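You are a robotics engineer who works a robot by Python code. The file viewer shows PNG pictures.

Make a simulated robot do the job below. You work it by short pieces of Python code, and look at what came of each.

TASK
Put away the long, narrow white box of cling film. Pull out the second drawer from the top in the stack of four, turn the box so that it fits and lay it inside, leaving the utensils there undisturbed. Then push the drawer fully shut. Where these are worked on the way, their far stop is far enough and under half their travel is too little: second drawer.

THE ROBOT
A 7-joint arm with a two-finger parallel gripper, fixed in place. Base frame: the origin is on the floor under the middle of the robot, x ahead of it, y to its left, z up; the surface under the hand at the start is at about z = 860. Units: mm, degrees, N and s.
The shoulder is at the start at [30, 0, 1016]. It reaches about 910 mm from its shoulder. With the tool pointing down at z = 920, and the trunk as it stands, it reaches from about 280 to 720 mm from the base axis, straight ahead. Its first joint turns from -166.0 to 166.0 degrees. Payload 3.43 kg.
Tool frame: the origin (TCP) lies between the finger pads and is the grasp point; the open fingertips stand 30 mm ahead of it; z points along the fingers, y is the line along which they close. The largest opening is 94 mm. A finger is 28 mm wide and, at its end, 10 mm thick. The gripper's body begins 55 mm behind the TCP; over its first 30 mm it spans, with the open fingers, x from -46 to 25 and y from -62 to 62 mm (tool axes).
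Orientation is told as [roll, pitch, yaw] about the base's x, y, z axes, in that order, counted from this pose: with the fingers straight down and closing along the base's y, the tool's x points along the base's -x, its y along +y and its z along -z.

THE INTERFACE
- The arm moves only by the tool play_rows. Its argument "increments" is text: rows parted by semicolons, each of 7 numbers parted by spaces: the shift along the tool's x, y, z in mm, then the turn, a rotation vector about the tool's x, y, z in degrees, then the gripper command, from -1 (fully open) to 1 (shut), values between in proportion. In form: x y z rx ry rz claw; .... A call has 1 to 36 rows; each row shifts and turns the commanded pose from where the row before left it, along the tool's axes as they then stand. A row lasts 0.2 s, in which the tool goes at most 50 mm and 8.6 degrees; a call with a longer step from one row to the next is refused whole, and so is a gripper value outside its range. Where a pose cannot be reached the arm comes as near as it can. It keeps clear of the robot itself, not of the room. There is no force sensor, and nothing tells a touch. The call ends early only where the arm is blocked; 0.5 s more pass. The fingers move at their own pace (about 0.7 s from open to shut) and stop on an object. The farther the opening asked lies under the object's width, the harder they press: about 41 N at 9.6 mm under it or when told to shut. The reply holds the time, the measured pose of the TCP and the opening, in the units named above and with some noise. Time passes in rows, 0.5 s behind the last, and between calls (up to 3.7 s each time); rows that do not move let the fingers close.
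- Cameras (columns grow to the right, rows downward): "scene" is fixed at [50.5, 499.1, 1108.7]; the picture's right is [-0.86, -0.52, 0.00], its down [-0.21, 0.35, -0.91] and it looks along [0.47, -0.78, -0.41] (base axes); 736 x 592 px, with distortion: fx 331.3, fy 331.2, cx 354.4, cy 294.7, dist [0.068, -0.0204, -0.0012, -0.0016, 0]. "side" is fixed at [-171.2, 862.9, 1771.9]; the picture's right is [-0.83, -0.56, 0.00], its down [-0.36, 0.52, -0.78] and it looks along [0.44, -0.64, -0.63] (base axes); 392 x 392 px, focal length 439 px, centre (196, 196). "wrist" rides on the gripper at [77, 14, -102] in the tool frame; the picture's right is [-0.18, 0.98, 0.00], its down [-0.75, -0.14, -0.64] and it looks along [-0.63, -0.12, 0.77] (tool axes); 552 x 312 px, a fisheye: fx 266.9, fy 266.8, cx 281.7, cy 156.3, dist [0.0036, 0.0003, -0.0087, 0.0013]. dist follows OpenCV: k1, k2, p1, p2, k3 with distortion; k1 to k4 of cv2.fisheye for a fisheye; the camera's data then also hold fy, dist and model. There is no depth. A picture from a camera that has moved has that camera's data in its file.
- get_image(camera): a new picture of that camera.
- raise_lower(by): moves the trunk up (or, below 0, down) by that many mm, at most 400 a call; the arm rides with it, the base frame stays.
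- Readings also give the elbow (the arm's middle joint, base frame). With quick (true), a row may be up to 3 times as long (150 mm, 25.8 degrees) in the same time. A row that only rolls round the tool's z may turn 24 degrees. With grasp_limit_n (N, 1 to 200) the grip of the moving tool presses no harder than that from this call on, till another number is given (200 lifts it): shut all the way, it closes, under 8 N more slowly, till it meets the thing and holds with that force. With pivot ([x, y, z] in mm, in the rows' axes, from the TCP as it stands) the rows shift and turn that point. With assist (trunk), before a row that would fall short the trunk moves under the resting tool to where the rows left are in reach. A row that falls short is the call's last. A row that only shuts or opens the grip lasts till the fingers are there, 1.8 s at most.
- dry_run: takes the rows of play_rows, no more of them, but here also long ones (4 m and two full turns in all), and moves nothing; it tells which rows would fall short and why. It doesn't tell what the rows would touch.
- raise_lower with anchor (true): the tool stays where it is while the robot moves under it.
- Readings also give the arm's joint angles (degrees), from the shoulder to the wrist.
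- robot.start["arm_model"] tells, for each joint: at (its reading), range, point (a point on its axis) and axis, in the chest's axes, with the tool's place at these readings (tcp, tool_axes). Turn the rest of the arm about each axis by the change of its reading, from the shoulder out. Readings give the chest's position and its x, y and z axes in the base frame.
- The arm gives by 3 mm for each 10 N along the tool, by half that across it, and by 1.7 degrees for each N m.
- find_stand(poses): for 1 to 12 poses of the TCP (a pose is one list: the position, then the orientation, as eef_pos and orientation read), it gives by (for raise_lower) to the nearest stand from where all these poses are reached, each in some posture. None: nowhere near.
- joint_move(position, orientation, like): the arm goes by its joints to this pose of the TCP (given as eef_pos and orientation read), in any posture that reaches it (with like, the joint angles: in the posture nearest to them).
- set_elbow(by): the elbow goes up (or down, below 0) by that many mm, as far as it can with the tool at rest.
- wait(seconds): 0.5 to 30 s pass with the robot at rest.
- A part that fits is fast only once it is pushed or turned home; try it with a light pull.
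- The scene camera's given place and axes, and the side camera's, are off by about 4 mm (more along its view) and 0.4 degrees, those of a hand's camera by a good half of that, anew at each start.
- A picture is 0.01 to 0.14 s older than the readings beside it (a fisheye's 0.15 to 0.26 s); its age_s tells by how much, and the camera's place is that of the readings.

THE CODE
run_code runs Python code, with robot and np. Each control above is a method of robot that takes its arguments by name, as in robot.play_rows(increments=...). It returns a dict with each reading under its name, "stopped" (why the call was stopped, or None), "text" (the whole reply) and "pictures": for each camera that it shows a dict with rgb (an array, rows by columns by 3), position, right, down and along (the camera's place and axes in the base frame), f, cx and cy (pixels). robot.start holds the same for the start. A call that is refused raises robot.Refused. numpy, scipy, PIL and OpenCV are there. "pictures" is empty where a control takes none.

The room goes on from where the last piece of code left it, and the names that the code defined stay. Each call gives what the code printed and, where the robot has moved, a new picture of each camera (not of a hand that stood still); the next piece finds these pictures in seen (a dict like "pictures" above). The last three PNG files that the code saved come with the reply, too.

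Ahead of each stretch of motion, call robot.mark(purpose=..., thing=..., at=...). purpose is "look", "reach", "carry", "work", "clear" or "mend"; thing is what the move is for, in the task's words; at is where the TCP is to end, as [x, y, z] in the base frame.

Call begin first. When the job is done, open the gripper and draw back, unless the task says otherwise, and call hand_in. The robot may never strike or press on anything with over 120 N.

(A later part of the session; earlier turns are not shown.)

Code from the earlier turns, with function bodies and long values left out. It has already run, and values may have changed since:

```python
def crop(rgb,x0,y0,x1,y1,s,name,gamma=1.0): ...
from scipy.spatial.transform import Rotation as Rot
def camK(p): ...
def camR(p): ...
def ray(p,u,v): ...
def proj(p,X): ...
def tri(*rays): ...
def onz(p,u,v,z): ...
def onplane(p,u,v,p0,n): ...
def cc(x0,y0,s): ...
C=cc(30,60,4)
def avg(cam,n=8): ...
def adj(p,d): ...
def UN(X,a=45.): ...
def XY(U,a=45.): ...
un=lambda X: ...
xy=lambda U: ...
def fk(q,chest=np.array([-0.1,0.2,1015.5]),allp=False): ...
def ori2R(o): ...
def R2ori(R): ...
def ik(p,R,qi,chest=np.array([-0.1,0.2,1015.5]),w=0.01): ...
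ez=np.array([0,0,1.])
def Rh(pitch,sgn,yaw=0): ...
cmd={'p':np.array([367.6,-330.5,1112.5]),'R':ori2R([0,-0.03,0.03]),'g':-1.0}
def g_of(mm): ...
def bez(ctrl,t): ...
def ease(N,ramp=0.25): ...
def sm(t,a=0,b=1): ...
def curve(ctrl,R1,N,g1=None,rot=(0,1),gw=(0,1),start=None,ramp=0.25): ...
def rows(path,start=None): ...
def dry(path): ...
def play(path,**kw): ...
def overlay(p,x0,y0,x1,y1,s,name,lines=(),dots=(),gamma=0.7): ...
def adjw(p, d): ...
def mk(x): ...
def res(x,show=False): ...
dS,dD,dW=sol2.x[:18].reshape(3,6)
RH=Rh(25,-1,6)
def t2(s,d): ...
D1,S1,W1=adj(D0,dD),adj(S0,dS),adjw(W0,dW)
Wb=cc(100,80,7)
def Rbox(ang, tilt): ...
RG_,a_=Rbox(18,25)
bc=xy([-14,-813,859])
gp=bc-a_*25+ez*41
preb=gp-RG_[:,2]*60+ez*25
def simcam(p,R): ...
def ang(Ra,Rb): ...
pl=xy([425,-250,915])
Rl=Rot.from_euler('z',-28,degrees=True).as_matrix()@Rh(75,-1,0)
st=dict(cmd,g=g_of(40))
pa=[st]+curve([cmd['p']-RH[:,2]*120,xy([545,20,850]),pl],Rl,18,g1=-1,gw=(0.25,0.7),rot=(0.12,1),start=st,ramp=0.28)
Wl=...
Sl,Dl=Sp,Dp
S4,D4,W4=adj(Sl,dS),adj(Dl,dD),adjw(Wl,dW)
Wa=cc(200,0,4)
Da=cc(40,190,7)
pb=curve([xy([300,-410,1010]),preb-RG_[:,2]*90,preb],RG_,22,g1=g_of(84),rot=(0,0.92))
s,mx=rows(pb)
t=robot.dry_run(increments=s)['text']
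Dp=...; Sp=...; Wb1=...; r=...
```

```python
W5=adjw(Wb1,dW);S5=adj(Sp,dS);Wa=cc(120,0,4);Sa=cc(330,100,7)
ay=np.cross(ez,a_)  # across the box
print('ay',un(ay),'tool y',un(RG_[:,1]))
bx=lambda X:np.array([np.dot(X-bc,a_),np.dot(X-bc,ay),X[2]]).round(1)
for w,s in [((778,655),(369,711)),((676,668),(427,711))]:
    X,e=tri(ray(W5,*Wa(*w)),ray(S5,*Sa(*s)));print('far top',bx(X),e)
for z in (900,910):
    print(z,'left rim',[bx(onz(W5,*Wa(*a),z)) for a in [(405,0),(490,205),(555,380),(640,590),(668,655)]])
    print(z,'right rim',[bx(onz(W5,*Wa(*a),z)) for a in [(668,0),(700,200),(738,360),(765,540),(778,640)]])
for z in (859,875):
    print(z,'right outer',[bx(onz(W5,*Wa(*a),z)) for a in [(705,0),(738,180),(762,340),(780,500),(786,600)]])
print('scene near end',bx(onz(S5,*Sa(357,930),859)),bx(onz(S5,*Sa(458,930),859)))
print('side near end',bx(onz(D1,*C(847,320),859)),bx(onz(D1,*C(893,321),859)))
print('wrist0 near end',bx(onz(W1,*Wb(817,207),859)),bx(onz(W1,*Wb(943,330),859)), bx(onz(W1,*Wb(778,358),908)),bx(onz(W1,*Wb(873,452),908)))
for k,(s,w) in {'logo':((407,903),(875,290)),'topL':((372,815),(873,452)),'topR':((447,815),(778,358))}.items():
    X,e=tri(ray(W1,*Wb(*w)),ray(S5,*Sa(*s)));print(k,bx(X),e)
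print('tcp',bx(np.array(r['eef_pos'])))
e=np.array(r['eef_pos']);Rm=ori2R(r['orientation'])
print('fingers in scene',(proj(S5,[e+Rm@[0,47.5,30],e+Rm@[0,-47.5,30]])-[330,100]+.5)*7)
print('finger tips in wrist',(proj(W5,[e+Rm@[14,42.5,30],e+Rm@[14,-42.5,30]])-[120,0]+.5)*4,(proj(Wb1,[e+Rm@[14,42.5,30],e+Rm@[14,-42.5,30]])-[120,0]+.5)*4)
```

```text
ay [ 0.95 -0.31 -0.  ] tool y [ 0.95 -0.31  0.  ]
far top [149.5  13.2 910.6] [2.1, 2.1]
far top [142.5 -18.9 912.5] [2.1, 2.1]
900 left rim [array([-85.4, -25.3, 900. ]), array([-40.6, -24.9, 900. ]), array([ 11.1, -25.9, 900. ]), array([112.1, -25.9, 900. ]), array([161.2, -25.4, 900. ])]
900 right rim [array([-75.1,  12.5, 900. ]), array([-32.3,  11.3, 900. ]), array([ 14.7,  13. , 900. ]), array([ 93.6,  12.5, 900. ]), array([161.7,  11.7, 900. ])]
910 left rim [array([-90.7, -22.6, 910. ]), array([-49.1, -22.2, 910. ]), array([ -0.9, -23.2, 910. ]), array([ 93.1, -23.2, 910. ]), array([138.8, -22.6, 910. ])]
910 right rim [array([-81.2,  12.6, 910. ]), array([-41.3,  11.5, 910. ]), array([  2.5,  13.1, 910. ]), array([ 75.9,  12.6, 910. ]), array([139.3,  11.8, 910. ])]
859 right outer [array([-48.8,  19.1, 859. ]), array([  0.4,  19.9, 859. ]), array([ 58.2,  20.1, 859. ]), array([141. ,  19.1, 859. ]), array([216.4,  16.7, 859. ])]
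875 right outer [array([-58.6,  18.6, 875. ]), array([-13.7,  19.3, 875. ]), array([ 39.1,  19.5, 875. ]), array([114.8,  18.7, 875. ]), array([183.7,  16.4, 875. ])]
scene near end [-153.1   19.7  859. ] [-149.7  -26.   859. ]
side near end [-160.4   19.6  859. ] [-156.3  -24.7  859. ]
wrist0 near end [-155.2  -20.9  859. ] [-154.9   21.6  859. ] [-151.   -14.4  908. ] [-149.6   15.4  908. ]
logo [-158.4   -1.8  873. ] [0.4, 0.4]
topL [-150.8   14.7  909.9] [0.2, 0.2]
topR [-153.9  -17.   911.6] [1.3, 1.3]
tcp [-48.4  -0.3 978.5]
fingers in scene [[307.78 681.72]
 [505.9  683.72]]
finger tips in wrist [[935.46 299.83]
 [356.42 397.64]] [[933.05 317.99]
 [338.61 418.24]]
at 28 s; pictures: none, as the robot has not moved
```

```python
gp=bc+a_*(-27.5)+ay*(-2.5)+ez*42
robot.mark(purpose='reach',thing='box of cling film',at=[float(v) for v in gp])
p=curve([gp-RG_[:,2]*35+ez*5,gp],RG_,8,g1=g_of(66),gw=(0.2,1),ramp=0.4)
p+=[dict(p[-1],g=1.0)]
s,mx=rows(p);t=robot.dry_run(increments=s)['text'];print(mx,t)
if 'every row' in t:
    r=play(p,grasp_limit_n=20); rg=r
    Wg=avg('wrist',3);Sp=avg('scene',3);Dp=avg('side',3)
    print(bx(np.array(r['eef_pos'])))
    crop(Wg['rgb'],120,0,460,240,4,'a.png',0.9)
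    crop(Sp['rgb'],330,120,470,260,7,'b.png',0.7)
print('cup',un(onz(D1,*C(215,462),859)),un(onz(D1,*C(215,486),859)),'bottle',un(onz(D1,*C(396,346),859)))
```

```text
[14.3  0. ] every row is in reach
stopped None | t 31.8 | un [  -8.16 -786.34  899.1 ] err [-0.28 -0.26 -1.9 ] rot err [-0.04  0.08 -0.24] | grip 47.8 | q [51.2, 67.1, 19.1, 37.4, -30.2, 54.9, 28.9] elbow un [  -4.8 -368.7 1125.9] trunk [-25.0, 565.0]
[-27.2  -2.7 899.1]
cup [ 653.39 -541.94  859.  ] [ 652.81 -507.02  859.  ] bottle [ 487.3  -698.84  859.  ]
at 32 s; pictures: scene, wrist, side, a.png, b.png
```

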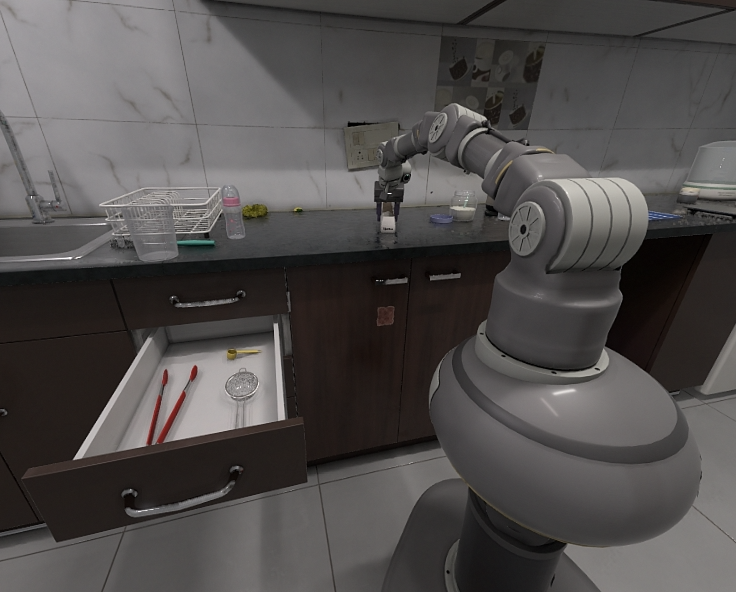

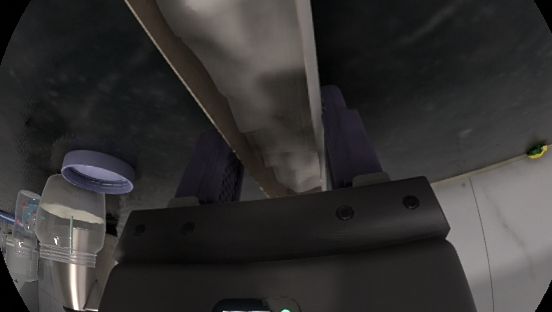

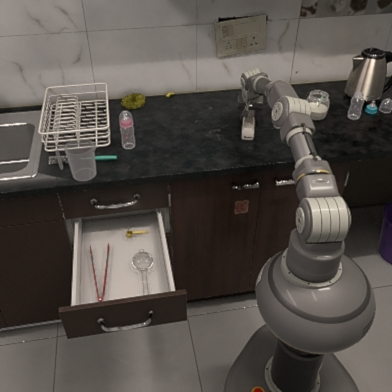

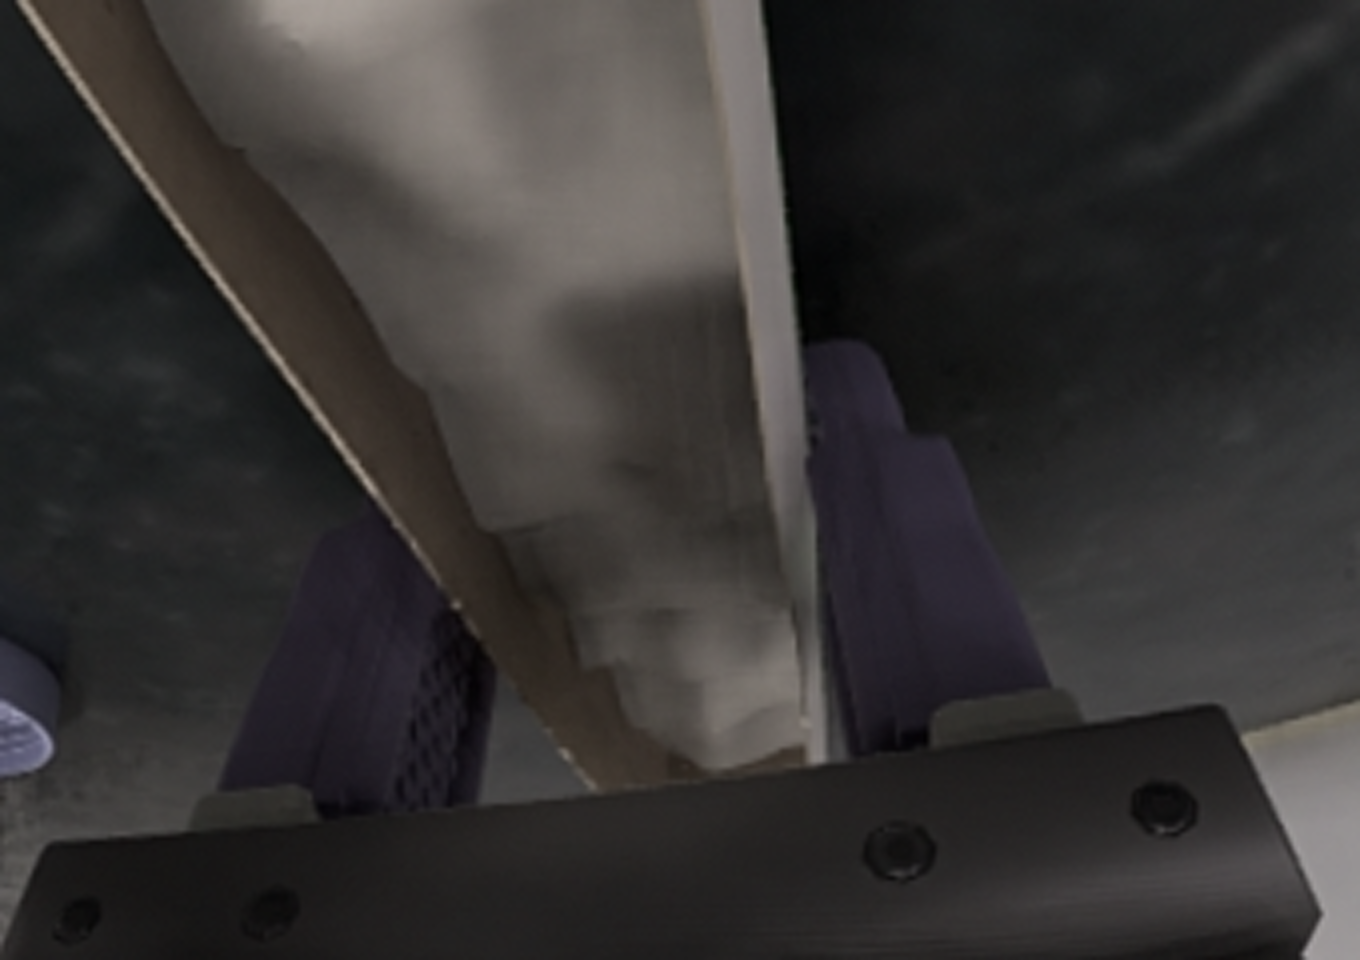

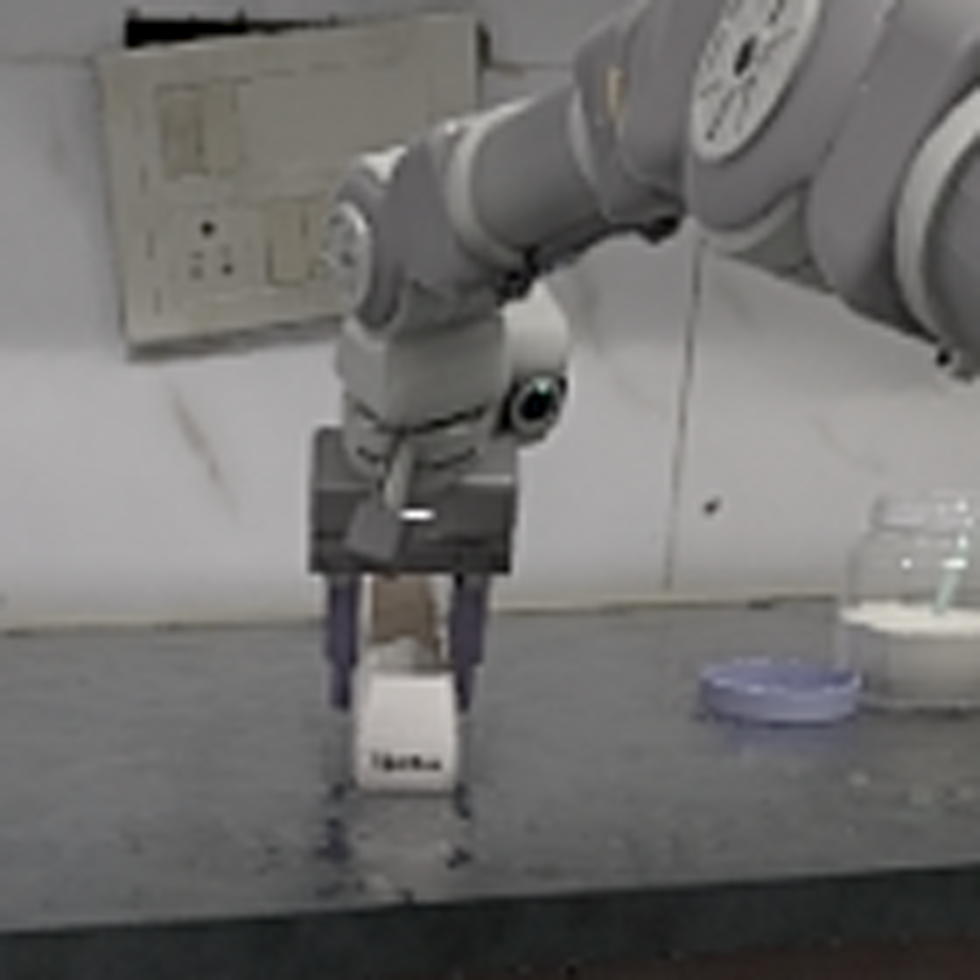

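```python
RP,_=Rbox(0,25)
e=np.array(rg['eef_pos']);Rm=ori2R(rg['orientation'])
BOX=np.array([Rm.T@(bc+a_*al+ay*ac+ez*h-e) for al in (-157,148) for ac in (-26.5,21) for h in (0,52)])
hov=xy([564,-270,822])
pc=curve([gp+ez*170-a_*10,xy([60,-560,1010]),xy([380,-260,1040]),xy([564,-262,990]),hov],RP,32,rot=(0.1,0.85),ramp=0.22)
for w in pc[::2]+[pc[-1]]:
    c=un(w['p']+BOX@w['R'].T); print(un(w['p']).round(0),'near',c[:4].mean(0).round(0),'far',c[4:].mean(0).round(0),'bottom',c[:,2].min().round(0))
s,mx=rows(pc);t=robot.dry_run(increments=s)['text'];print(mx,t)
```

```text
[  -8. -786.  905.] near [  32. -662.  891.] far [ -61. -953.  891.] bottom 865.0
[  -6. -780.  934.] near [  34. -656.  920.] far [ -59. -947.  920.] bottom 894.0
[   7. -750.  977.] near [  46. -627.  963.] far [ -47. -917.  963.] bottom 937.0
[  37. -696. 1004.] near [  74. -572.  990.] far [ -14. -864.  990.] bottom 964.0
[  75. -638. 1015.] near [ 109. -513. 1001.] far [  29. -807. 1001.] bottom 975.0
[ 118. -583. 1020.] near [ 148. -456. 1006.] far [  77. -753. 1006.] bottom 980.0
[ 164. -530. 1021.] near [ 189. -402. 1007.] far [ 129. -701. 1007.] bottom 981.0
[ 213. -479. 1019.] near [ 233. -351. 1005.] far [ 185. -652. 1005.] bottom 979.0
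[ 264. -432. 1014.] near [ 280. -303. 1000.] far [ 243. -606. 1000.] bottom 974.0
[ 318. -388. 1007.] near [ 329. -258.  993.] far [ 304. -562.  993.] bottom 967.0
[ 375. -347.  996.] near [ 381. -218.  982.] far [ 366. -522.  982.] bottom 956.0
[ 433. -312.  978.] near [ 436. -183.  964.] far [ 430. -487.  964.] bottom 938.0
[ 491. -285.  950.] near [ 491. -155.  936.] far [ 491. -460.  936.] bottom 910.0
[ 539. -270.  905.] near [ 539. -141.  891.] far [ 540. -446.  891.] bottom 865.0
[ 561. -269.  856.] near [ 560. -139.  842.] far [ 561. -444.  842.] bottom 816.0
[ 564. -270.  826.] near [ 563. -140.  812.] far [ 565. -445.  812.] bottom 786.0
[ 564. -270.  822.] near [ 563. -140.  808.] far [ 565. -445.  808.] bottom 782.0
[35.1  1.1] every row is in reach
at 32 s; pictures: scene, wrist, side
```

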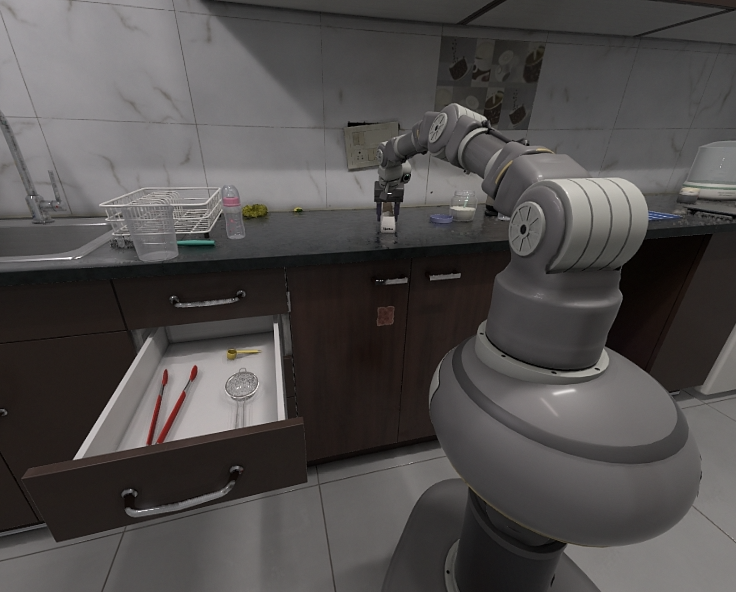

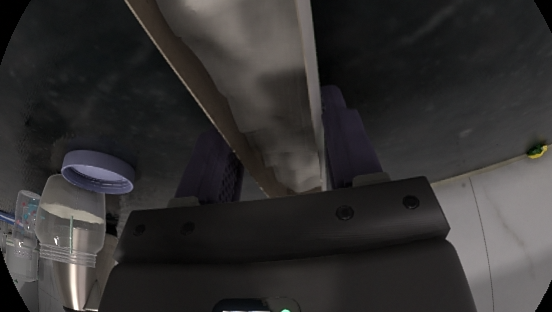

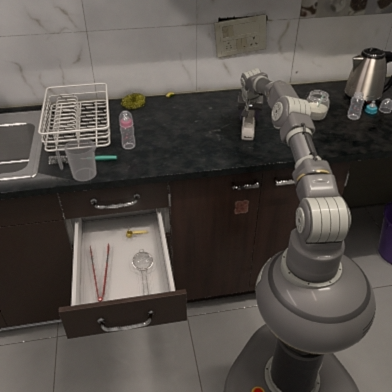

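```python
robot.mark(purpose='carry',thing='box of cling film',at=[float(v) for v in xy([564,-302,613])])
r=play(pc); rh=r
Wh=avg('wrist',3);Sp=avg('scene',3);Dp=avg('side',3)
def boxlines(r):
    e=np.array(r['eef_pos']);Rm=ori2R(r['orientation']);c=un(e+BOX@Rm.T)
    return [(c[i],c[j]) for i in range(8) for j in range(i+1,8) if bin(i^j).count('1')==1]
overlay(adj(Sp,dS),60,200,320,460,4,'a.png',boxlines(r))
overlay(adj(Dp,dD),40,150,200,330,6,'b.png',boxlines(r))
lane=[((u,-150,573),(u,-620,573),(255,255,0)) for u in (540,588)]
overlay(adjw(Wh,dW),0,0,552,312,3,'c.png',boxlines(r)+lane,gamma=0.9)
```

```text
stopped None | t 39.3 | un [ 564.16 -270.77  822.1 ] err [ 0.16 -0.77  0.1 ] rot err [ 0.01  0.13 -0.14] | grip 47.8 | q [-12.2, 52.8, 24.8, 85.1, -58.3, 53.5, 112.1] elbow un [ 291.86 -174.14 1209.5 ] trunk [-25.0, 565.0]
at 39 s; pictures: scene, wrist, side, a.png, b.png, c.png
```

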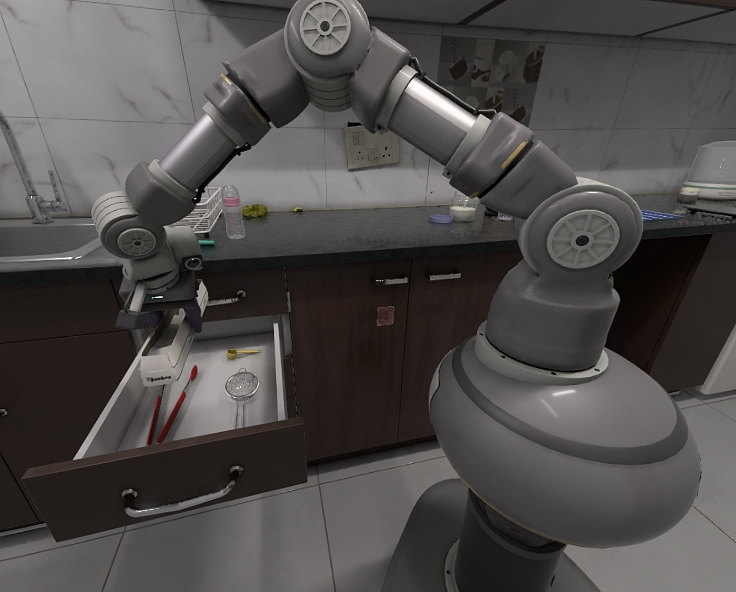

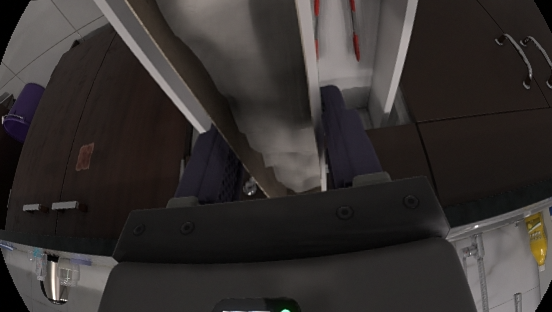

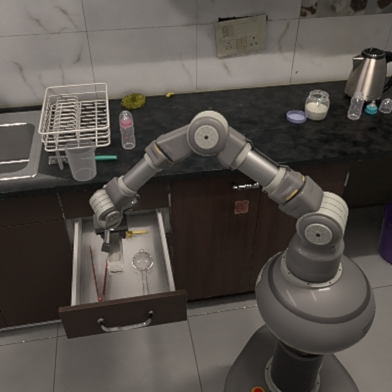

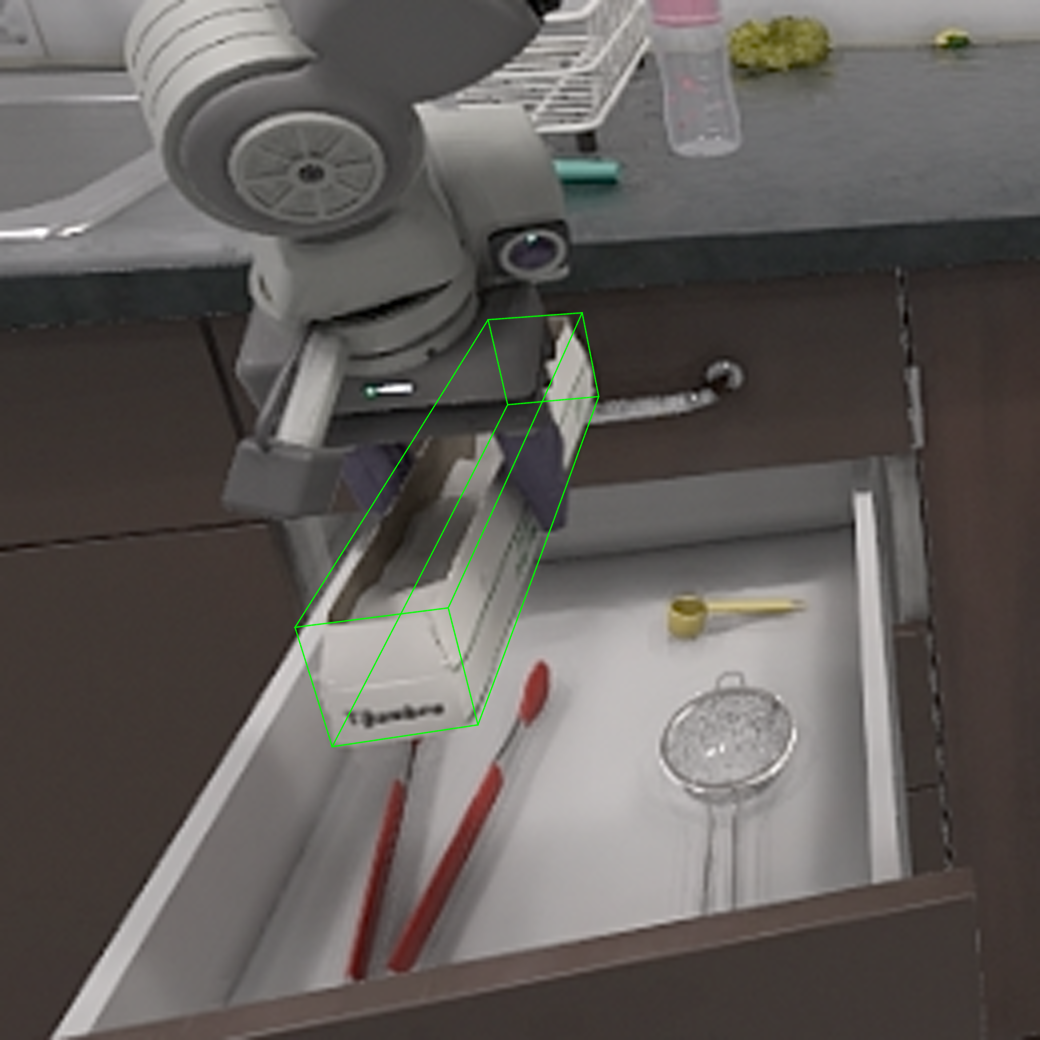

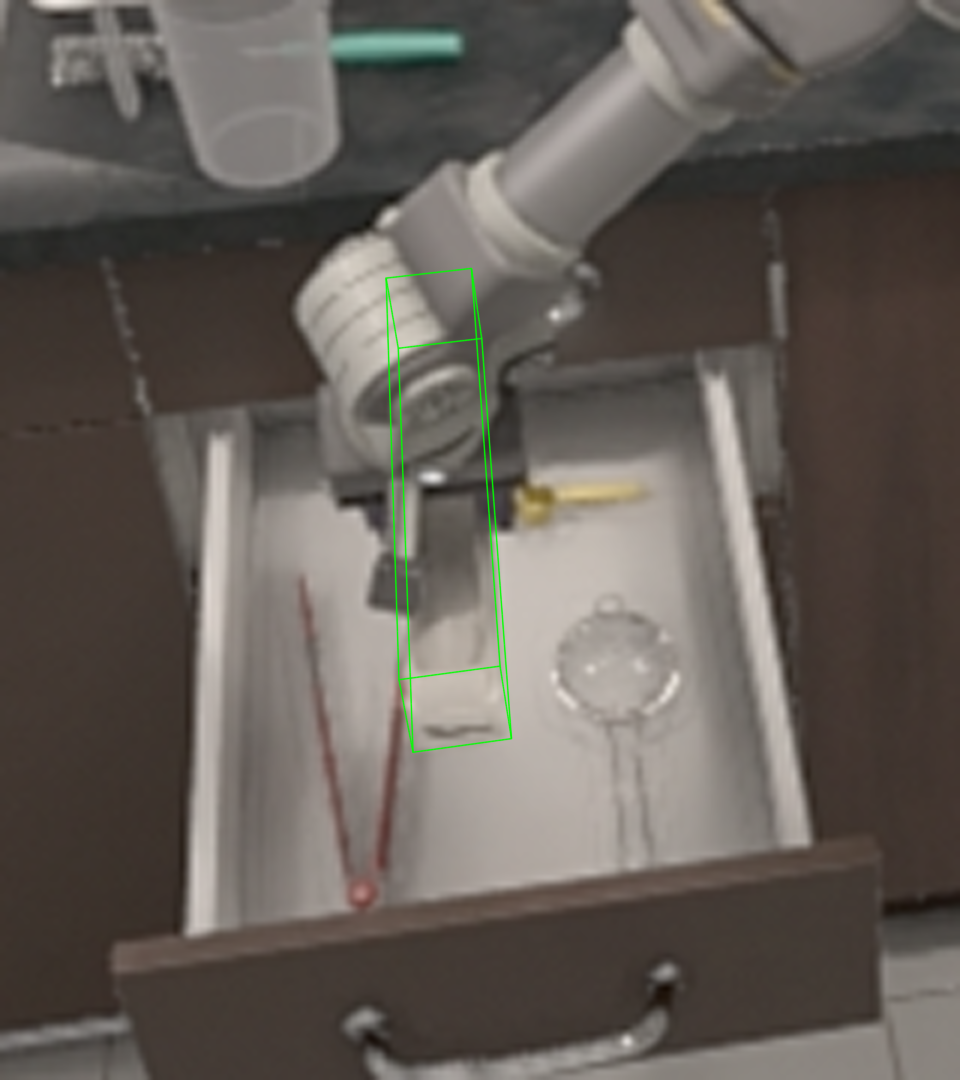

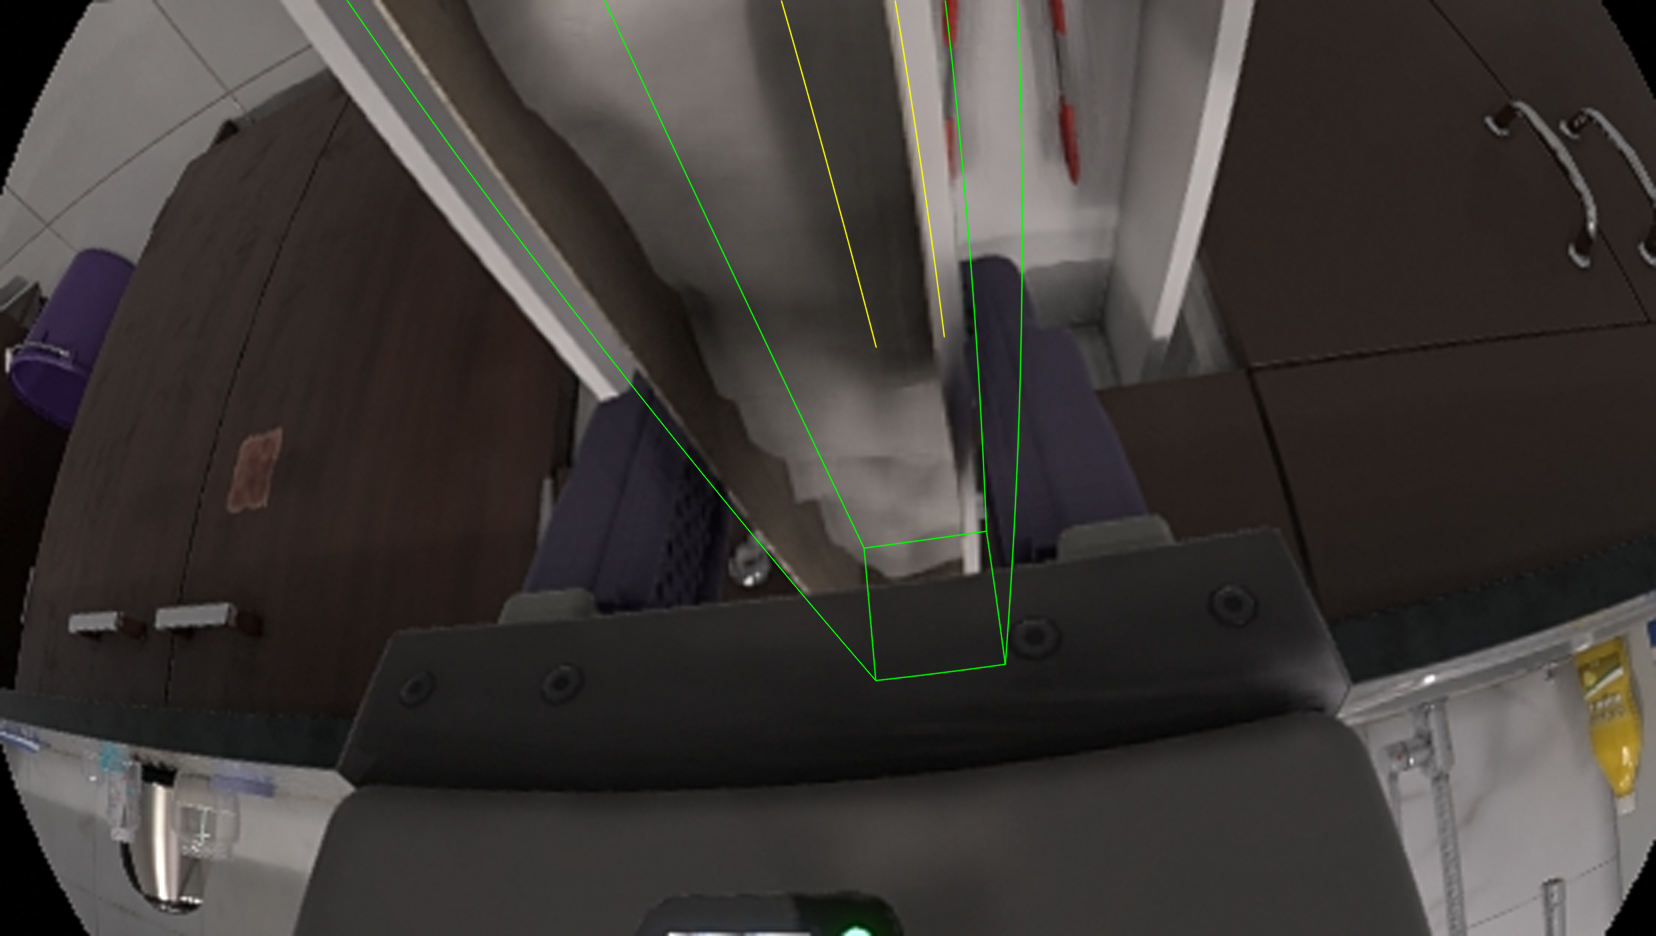

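```python
put=xy([566,-301,613.5])
pd=curve([xy([565,-266,720]),xy([566,-304,705]),xy([566,-301,660]),put],RP,15,ramp=0.4)
ok=True
def dist_rect(pt,c):
    lo,hi=c[:,1:].min(0),c[:,1:].max(0); return np.linalg.norm(np.maximum(0,np.maximum(lo-pt,pt-hi)))
for w in pd:
    c=un(w['p']+BOX@w['R'].T); d=[dist_rect(np.array([-477.5,757]),c)-6.5,dist_rect(np.array([-129,684]),c),dist_rect(np.array([-148,650]),c)]
    print(un(w['p']).round(0),np.round(d,0)); ok&=min(d)>11
s,mx=rows(pd);t=robot.dry_run(increments=s)['text'];print(mx,t,ok)
if ok and 'every row' in t:
    r=play(pd)
    Wd=avg('wrist',3);Sp=avg('scene',3);Dp=avg('side',3)
    overlay(adj(Sp,dS),80,260,320,470,5,'a.png',boxlines(r))
    overlay(adj(Dp,dD),40,190,200,340,7,'b.png',[])
```

```text
[ 564. -270.  819.] [ 33.  96. 129.]
[ 564. -270.  812.] [ 29.  88. 122.]
[ 564. -270.  800.] [ 26.  76. 110.]
[ 564. -271.  784.] [25. 61. 94.]
[ 565. -273.  766.] [23. 44. 76.]
[ 565. -277.  746.] [19. 29. 56.]
[ 565. -282.  727.] [20. 24. 37.]
[ 566. -289.  708.] [33. 30. 21.]
[ 566. -294.  689.] [50. 35. 16.]
[ 566. -298.  670.] [69. 40. 20.]
[ 566. -300.  652.] [87. 46. 22.]
[ 566. -301.  636.] [103.  55.  23.]
[ 566. -301.  624.] [115.  64.  27.]
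[ 566. -301.  616.] [122.  70.  32.]
[ 566. -301.  614.] [125.  72.  34.]
[19.9  0. ] every row is in reach True
stopped None | t 42.7 | un [ 564.76 -301.39  612.8 ] err [-1.24 -0.39 -0.7 ] rot err [ 0.01  0.13 -0.14] | grip 47.8 | q [-15.6, 78.4, 16.4, 69.9, -67.6, 41.8, 119.1] elbow un [ 345.72 -187.74 1054.5 ] trunk [-25.0, 565.0]
at 43 s; pictures: scene, wrist, side, a.png, b.png
```

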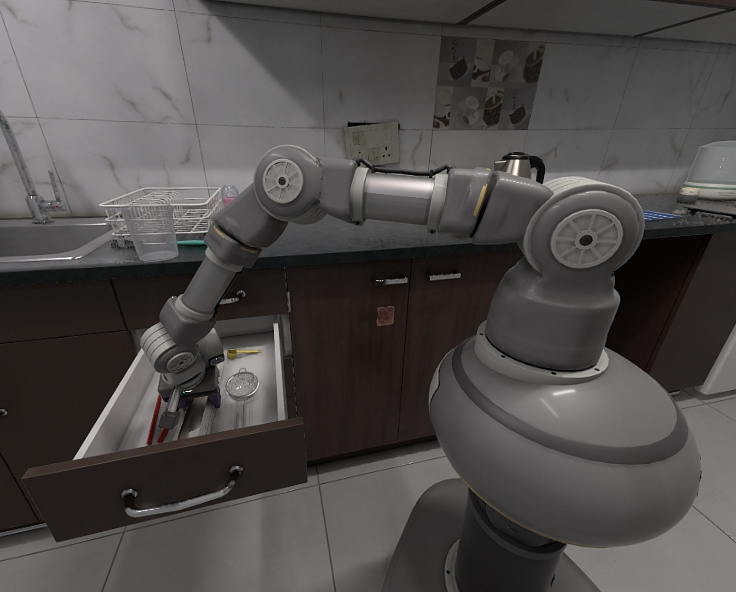

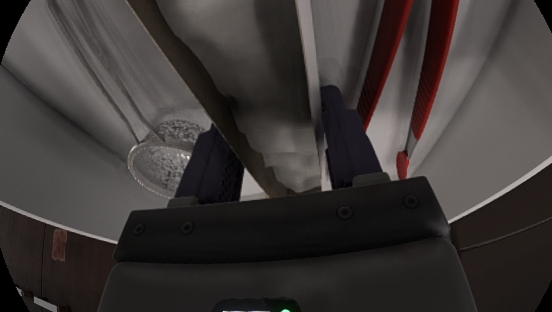

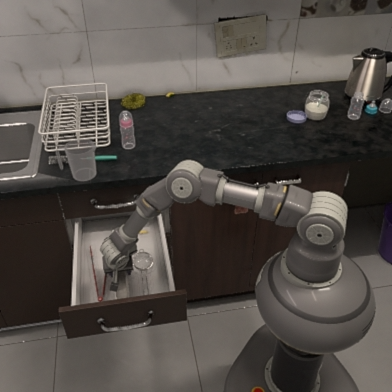

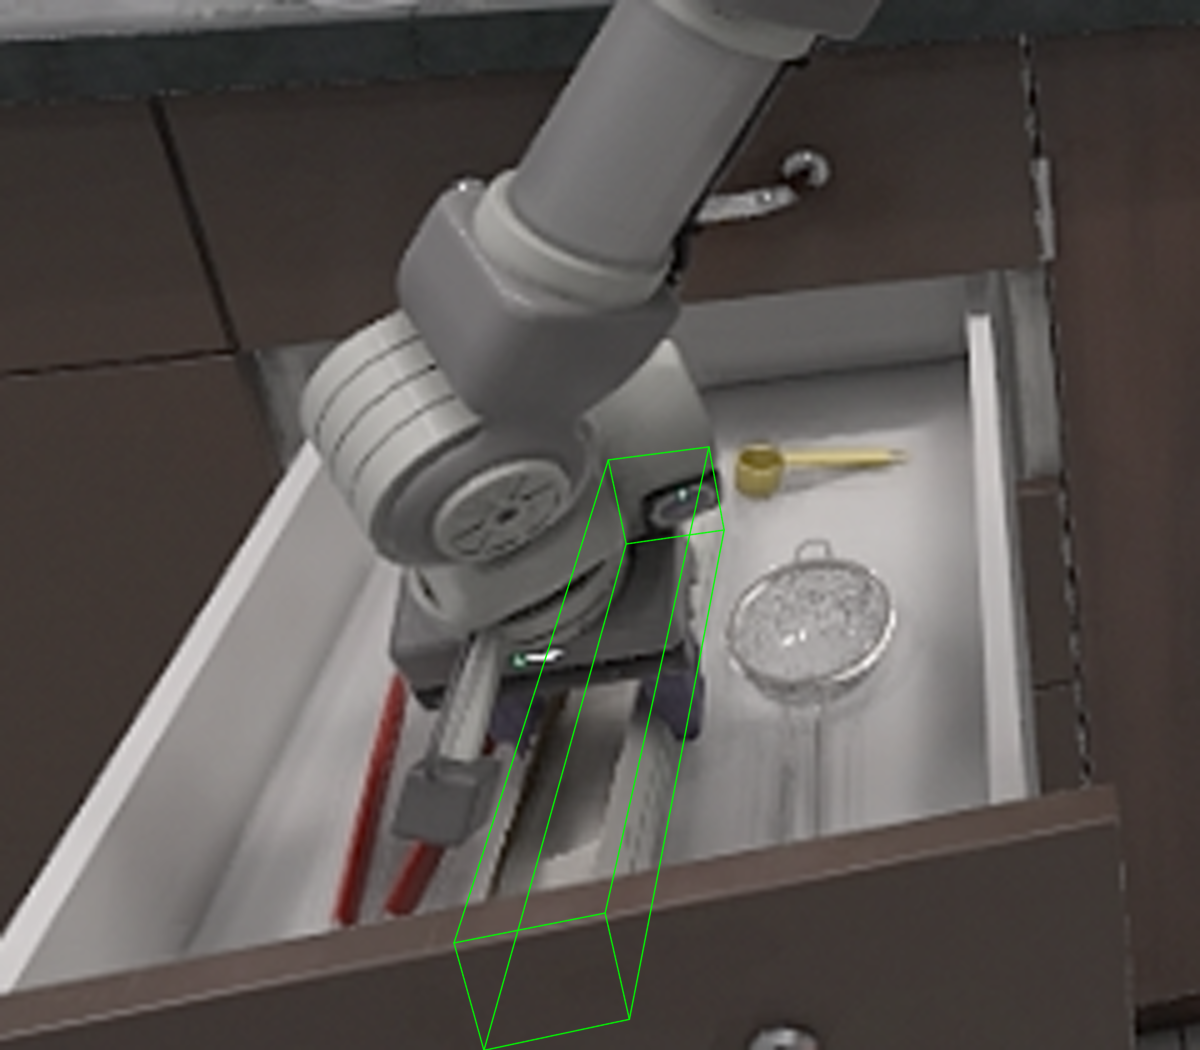

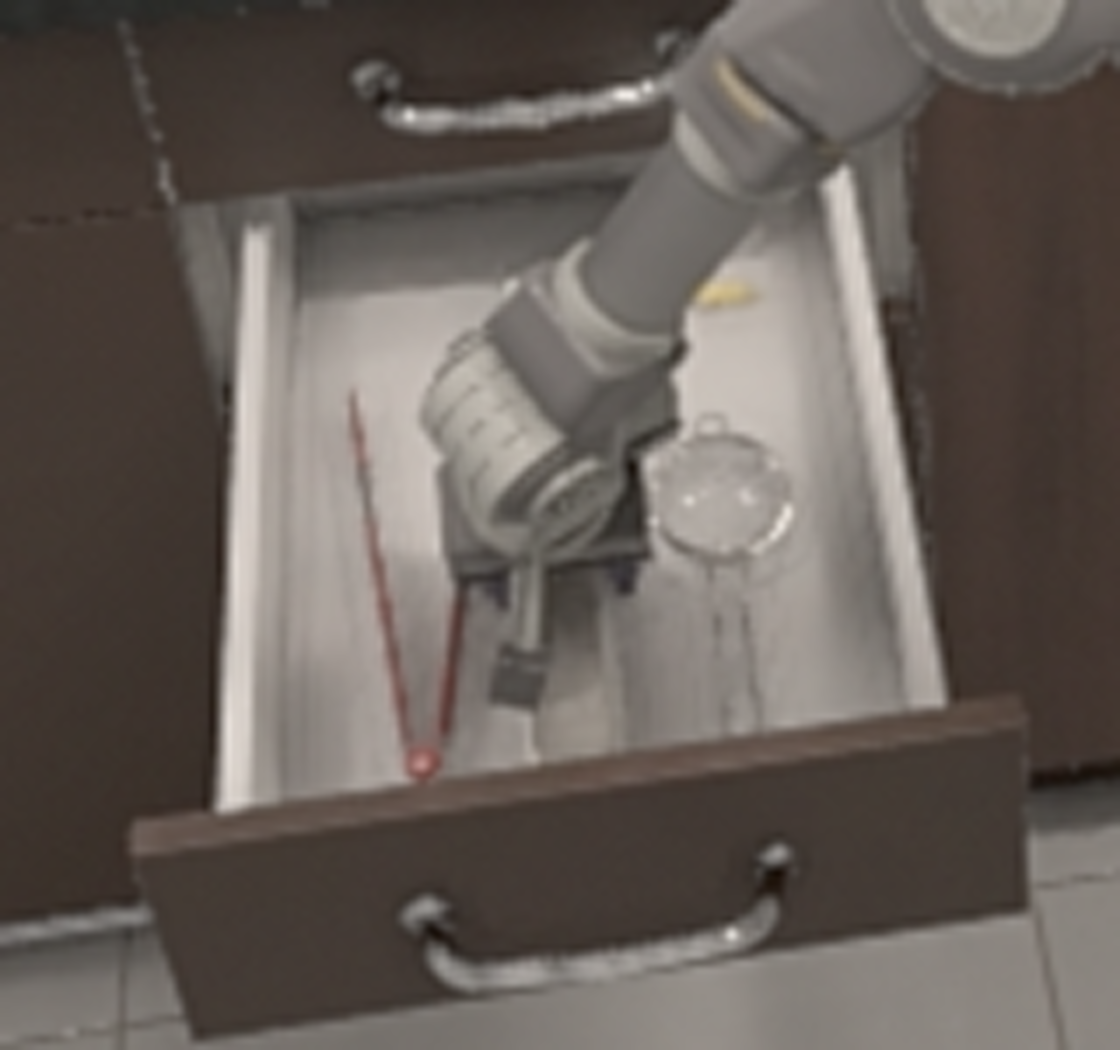

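```python
seat=dict(cmd,p=cmd['p']-ez*2.0)
rel=dict(seat,g=g_of(58))
RQ,_=Rbox(0,65)
prep=xy([557,-62,661])
up=curve([xy([566,-300,730]),xy([564,-270,850]),xy([560,-60,870]),xy([557,-25,740]),prep],RQ,24,g1=1.0,gw=(0.25,0.7),rot=(0.2,0.92),start=rel,ramp=0.25)
pr=[seat,dict(seat),rel]+up
# clearance of the hand to the drawer front and handle (side view)
hand=np.array([[x,0,z] for x,z in [(14,30),(-14,30),(14,0),(14,-30),(25,-55),(-46,-55),(25,-85),(70,-92),(90,-92),(108,-115),(95,-135),(45,-135),(50,-205),(-105,-110)]],float)
panel=np.array([[0,-129,540],[0,-111,684]],float)
for w in pr[::2]+[pr[-1]]:
    c=un(w['p']+hand@w['R'].T)
    print(un(w['p']).round(0),round(w['g'],2),'panel',round(min(dist_rect(k[1:],panel) for k in c)),'bar',round(min(np.linalg.norm(k[1:]-[-69.5,613.5]) for k in c)-6.5))
s,mx=rows(pr);t=robot.dry_run(increments=s)['text'];print(mx,t)
endp=xy([557,-493,661])
pp=curve([endp],RQ,24,start=pr[-1],ramp=0.3)
print(robot.dry_run(increments=rows(pr[3::3]+[pr[-1]]+pp)[0])['text'])
```

```text
[ 566. -301.  612.] 1.0 panel 26 bar 96
[ 566. -301.  612.] -0.23 panel 26 bar 96
[ 566. -301.  624.] -0.23 panel 25 bar 103
[ 566. -298.  658.] -0.23 panel 40 bar 126
[ 565. -288.  704.] -0.23 panel 76 bar 159
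[ 565. -266.  748.] -0.11 panel 102 bar 180
[ 564. -231.  783.] 0.17 panel 124 bar 191
[ 562. -187.  803.] 0.45 panel 110 bar 194
[ 561. -138.  806.] 0.73 panel 94 bar 175
[560. -93. 789.] 1.0 panel 76 bar 145
[558. -61. 752.] 1.0 panel 51 bar 106
[557. -51. 706.] 1.0 panel 35 bar 61
[557. -57. 673.] 1.0 panel 21 bar 29
[557. -62. 661.] 1.0 panel 16 bar 20
[557. -62. 661.] 1.0 panel 16 bar 20
[24.5  3.5] every row is in reach
every row is in reach
at 43 s; pictures: scene, wrist, side
```

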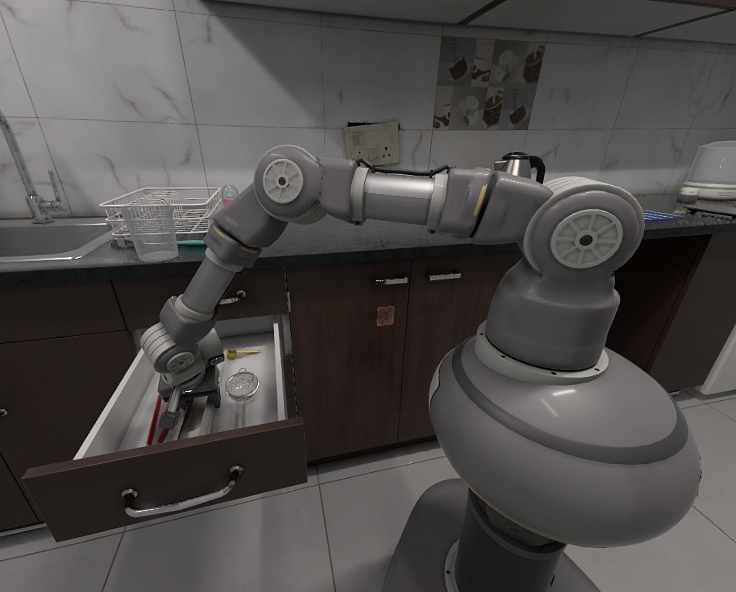

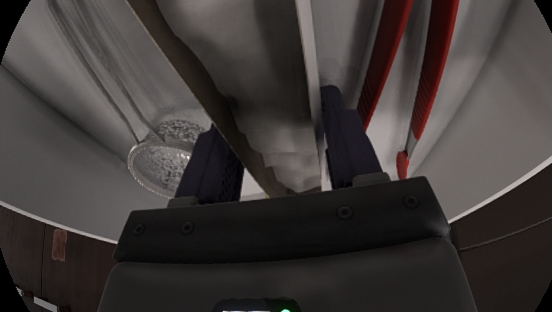

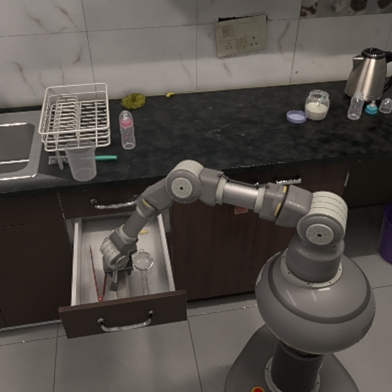

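```python
up=curve([xy([566,-300,720]),xy([564,-275,815]),xy([560,-60,830]),xy([557,-22,725]),prep],RQ,21,g1=1.0,gw=(0.27,0.72),rot=(0.22,0.94),start=rel,ramp=0.25)
pr=[seat,dict(seat),rel]+up
mn=[]
for w in pr:
    c=un(w['p']+hand@w['R'].T); mn.append(round(min(dist_rect(k[1:],panel) for k in c)))
print(mn)
s,mx=rows(pr);t=robot.dry_run(increments=s)['text'];print(mx,t)
if 'every row' in t and min(mn)>=15:
    robot.mark(purpose='clear',thing='box of cling film',at=[float(v) for v in prep])
    r=play(pr)
    We=avg('wrist',3);Se=avg('scene',3);De=avg('side',3)
    crop(Se['rgb'],80,290,320,500,5,'a.png',0.7)
    crop(De['rgb'],40,190,220,350,7,'b.png',0.7)
    overlay(adjw(We,dW),0,0,552,312,2,'c.png',[((364,-111.4,684),(749,-111.4,684))],gamma=0.7)
```

```text
[26, 26, 26, 25, 25, 30, 45, 65, 79, 90, 100, 107, 97, 84, 72, 63, 55, 45, 40, 38, 28, 23, 18, 16]
[25.5  4. ] every row is in reach
stopped None | t 48.3 | un [556.36 -63.61 660.7 ] err [-0.64 -1.61 -0.3 ] rot err [-0.1  -0.04 -0.09] | grip 0.0 | q [-54.8, 82.6, 8.3, 70.2, -72.9, 79.8, 154.4] elbow un [ 382.02   49.91 1025.8 ] trunk [-25.0, 565.0]
at 48 s; pictures: scene, wrist, side, a.png, b.png, c.png
```

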